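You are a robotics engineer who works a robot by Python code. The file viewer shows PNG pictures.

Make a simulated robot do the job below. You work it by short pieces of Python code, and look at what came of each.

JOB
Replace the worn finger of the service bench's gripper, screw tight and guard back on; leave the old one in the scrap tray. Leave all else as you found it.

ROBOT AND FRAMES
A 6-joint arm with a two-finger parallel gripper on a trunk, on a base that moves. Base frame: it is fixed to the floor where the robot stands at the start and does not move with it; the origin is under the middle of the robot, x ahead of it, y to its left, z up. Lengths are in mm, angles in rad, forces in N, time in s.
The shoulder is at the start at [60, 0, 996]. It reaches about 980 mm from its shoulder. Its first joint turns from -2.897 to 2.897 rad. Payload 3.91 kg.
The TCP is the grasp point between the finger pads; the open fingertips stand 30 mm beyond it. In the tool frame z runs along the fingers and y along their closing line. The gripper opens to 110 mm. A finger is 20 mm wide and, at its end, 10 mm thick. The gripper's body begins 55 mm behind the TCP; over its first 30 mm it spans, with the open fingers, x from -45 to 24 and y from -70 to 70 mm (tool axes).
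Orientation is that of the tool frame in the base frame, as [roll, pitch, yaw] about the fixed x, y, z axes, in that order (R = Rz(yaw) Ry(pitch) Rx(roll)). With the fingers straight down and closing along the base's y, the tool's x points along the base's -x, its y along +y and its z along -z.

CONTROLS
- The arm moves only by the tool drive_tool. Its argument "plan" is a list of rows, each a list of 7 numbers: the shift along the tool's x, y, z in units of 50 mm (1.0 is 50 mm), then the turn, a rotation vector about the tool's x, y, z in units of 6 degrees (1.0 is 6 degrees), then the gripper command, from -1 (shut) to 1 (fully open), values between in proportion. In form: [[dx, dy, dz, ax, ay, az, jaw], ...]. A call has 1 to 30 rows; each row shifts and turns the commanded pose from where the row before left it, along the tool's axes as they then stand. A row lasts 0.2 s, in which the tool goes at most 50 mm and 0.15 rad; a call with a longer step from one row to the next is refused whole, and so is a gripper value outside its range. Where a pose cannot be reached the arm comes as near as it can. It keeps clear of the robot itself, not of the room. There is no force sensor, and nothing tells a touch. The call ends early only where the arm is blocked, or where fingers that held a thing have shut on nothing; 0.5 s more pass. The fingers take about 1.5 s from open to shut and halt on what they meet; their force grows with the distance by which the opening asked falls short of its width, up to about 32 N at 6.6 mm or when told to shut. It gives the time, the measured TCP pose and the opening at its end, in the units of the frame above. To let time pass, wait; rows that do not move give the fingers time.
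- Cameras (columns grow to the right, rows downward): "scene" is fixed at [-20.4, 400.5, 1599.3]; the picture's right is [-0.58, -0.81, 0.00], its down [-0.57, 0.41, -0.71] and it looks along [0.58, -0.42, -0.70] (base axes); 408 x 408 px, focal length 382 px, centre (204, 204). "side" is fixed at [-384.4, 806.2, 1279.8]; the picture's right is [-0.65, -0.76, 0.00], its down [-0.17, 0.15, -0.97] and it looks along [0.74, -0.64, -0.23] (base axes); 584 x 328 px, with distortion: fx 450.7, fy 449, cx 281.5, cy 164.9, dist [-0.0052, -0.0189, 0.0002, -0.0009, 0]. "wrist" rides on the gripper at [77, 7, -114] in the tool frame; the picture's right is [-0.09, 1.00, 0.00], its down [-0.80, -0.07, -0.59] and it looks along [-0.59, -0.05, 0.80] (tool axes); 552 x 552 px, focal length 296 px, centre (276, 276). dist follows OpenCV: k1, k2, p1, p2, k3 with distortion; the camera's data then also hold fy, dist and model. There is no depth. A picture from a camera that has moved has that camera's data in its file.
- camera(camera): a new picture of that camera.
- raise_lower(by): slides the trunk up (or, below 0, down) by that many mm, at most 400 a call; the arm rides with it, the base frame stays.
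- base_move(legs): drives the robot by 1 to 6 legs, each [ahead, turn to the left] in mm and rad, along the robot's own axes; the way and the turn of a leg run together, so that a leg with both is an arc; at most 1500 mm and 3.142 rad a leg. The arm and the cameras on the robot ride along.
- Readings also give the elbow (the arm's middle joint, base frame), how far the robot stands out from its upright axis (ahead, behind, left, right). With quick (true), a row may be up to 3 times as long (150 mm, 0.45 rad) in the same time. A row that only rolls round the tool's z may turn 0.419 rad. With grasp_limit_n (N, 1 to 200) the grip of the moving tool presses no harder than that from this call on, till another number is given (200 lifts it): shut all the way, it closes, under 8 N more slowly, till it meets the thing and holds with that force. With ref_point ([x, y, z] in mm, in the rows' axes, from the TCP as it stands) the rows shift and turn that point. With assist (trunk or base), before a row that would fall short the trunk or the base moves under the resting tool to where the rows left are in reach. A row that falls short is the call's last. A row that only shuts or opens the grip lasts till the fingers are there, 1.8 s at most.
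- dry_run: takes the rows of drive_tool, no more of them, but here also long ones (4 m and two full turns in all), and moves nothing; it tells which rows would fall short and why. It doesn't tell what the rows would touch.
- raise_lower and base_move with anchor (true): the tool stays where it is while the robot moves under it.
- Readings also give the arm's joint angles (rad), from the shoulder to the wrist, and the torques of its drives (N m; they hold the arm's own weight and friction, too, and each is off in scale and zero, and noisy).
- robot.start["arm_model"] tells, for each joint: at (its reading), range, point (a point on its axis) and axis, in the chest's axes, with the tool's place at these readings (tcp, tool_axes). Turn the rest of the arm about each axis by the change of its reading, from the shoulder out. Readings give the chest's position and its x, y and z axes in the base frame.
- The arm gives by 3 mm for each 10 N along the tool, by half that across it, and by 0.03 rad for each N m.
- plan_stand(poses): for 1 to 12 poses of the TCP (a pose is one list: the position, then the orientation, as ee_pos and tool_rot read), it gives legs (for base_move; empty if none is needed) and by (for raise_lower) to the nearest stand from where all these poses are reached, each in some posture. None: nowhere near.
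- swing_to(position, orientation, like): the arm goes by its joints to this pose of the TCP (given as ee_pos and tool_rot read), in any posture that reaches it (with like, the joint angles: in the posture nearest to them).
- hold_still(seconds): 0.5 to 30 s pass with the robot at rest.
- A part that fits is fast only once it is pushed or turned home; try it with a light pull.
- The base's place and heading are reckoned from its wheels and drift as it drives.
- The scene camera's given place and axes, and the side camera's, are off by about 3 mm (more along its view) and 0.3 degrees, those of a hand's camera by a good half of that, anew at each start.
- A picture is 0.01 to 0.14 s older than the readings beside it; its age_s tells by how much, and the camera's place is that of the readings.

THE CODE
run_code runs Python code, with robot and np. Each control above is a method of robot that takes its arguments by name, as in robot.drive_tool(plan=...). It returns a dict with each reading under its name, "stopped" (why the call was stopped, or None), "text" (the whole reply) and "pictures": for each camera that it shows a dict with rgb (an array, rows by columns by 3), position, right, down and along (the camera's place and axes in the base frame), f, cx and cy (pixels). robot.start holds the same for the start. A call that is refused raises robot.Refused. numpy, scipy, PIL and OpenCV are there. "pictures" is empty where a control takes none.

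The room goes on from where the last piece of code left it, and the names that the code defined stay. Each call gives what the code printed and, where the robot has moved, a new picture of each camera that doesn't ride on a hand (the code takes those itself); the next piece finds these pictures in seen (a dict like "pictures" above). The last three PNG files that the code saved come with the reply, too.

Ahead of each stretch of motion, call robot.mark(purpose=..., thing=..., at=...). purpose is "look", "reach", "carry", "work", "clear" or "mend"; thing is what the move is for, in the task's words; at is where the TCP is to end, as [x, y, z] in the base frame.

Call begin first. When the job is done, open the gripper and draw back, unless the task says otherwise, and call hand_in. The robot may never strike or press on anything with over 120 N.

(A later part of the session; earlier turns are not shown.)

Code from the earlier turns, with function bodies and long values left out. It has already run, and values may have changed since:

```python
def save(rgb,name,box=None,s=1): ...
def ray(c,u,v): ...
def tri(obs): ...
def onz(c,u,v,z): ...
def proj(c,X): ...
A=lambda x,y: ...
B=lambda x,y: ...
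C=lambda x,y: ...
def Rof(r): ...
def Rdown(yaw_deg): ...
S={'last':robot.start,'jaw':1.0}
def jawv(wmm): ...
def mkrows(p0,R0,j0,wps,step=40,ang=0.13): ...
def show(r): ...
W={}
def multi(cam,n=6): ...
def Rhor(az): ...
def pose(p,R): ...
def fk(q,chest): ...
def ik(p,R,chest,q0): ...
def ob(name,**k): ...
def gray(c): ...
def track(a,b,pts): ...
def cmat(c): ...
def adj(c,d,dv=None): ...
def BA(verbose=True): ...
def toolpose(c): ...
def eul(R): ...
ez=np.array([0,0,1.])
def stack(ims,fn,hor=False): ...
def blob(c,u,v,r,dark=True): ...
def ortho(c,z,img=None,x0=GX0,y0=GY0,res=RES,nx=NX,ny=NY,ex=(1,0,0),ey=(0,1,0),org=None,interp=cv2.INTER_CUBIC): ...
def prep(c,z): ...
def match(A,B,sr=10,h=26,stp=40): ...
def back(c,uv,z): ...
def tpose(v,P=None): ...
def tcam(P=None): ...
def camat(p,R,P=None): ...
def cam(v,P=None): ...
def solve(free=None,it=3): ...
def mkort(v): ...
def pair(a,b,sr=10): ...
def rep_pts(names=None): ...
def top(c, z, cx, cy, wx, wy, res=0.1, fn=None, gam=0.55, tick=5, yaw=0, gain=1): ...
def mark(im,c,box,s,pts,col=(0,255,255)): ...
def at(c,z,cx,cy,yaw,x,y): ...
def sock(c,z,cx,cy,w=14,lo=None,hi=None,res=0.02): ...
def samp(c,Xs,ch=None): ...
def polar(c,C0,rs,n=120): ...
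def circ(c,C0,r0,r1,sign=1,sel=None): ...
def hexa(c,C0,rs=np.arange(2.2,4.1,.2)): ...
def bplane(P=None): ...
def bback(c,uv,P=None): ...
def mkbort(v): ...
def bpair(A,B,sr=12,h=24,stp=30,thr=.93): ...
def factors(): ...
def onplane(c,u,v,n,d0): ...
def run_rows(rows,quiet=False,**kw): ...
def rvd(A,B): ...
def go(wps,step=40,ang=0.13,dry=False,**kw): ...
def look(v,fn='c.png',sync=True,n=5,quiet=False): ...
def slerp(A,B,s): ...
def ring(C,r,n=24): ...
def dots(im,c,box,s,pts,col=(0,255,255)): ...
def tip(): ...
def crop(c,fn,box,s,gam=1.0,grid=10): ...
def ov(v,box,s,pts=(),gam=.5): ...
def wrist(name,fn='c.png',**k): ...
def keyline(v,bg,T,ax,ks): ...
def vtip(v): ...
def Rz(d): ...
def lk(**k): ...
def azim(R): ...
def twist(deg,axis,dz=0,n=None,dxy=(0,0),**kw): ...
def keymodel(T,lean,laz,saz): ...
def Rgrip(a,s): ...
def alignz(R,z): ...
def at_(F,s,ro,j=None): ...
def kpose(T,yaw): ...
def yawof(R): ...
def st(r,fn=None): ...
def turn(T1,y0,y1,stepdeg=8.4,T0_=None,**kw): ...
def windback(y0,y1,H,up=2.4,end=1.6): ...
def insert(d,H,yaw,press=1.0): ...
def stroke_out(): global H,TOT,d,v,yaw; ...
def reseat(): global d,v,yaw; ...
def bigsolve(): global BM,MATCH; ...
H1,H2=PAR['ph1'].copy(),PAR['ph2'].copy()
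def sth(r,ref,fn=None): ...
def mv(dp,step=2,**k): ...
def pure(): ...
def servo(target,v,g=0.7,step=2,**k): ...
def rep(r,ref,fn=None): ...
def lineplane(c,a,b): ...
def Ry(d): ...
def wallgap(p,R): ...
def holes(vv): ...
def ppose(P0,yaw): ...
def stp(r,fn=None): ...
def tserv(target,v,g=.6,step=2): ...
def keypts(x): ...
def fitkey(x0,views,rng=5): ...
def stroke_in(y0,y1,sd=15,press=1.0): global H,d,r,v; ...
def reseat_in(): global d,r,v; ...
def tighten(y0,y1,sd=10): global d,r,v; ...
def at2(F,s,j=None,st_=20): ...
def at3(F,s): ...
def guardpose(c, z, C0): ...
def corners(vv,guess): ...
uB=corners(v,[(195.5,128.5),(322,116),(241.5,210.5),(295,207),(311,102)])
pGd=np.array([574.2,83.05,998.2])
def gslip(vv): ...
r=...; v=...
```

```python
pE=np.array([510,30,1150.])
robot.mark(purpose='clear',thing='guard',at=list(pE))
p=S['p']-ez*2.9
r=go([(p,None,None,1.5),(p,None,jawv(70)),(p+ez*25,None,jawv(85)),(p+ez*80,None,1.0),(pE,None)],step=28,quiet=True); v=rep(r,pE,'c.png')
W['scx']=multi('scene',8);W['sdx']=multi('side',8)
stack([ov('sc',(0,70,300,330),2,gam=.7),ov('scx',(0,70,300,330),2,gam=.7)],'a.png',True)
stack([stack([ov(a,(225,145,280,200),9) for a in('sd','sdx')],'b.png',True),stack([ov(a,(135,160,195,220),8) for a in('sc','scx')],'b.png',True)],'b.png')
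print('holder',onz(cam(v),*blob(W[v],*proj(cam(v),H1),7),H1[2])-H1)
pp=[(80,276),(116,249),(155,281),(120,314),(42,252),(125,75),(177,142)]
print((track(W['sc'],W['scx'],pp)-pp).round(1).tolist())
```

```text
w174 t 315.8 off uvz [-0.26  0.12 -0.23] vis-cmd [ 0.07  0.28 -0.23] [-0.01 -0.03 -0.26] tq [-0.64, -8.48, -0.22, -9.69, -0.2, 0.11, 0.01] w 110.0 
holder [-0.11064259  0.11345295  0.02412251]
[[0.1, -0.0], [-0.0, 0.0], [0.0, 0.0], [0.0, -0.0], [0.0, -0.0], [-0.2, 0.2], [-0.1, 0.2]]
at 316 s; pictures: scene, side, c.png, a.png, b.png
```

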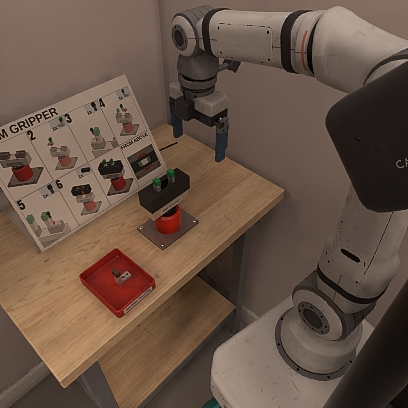

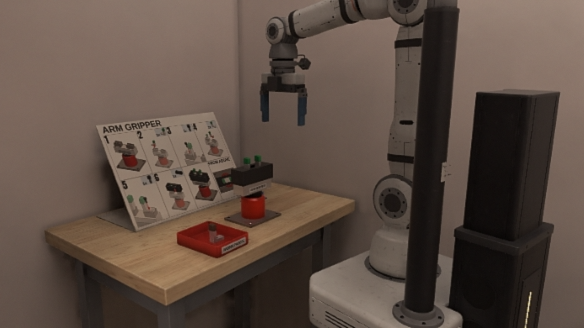

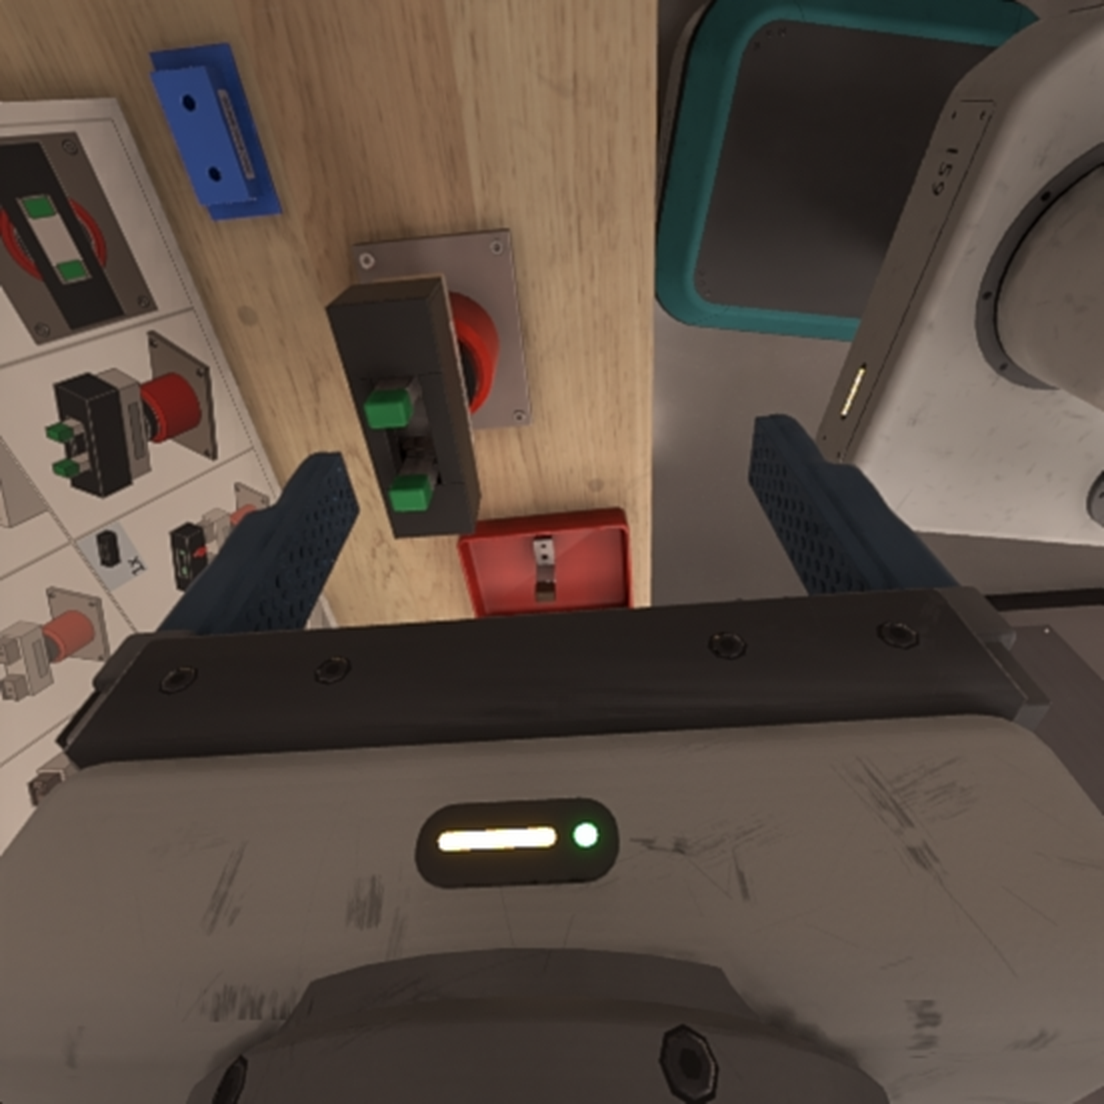

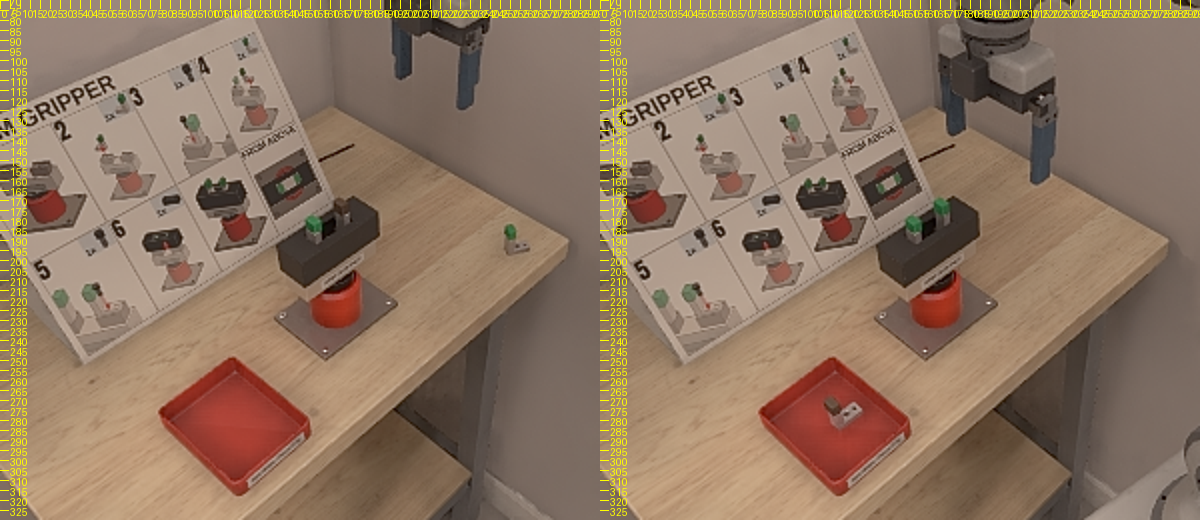

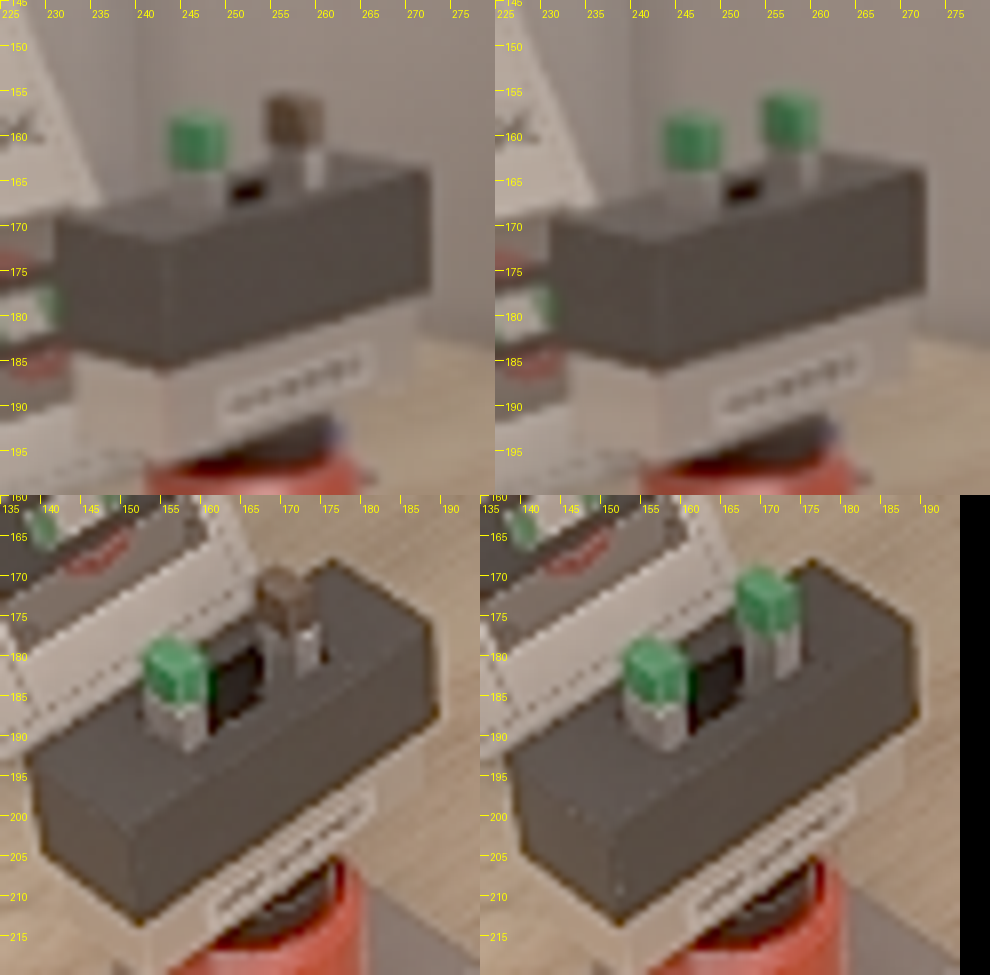

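Request:
hand_in()

```text
Handed in.
```

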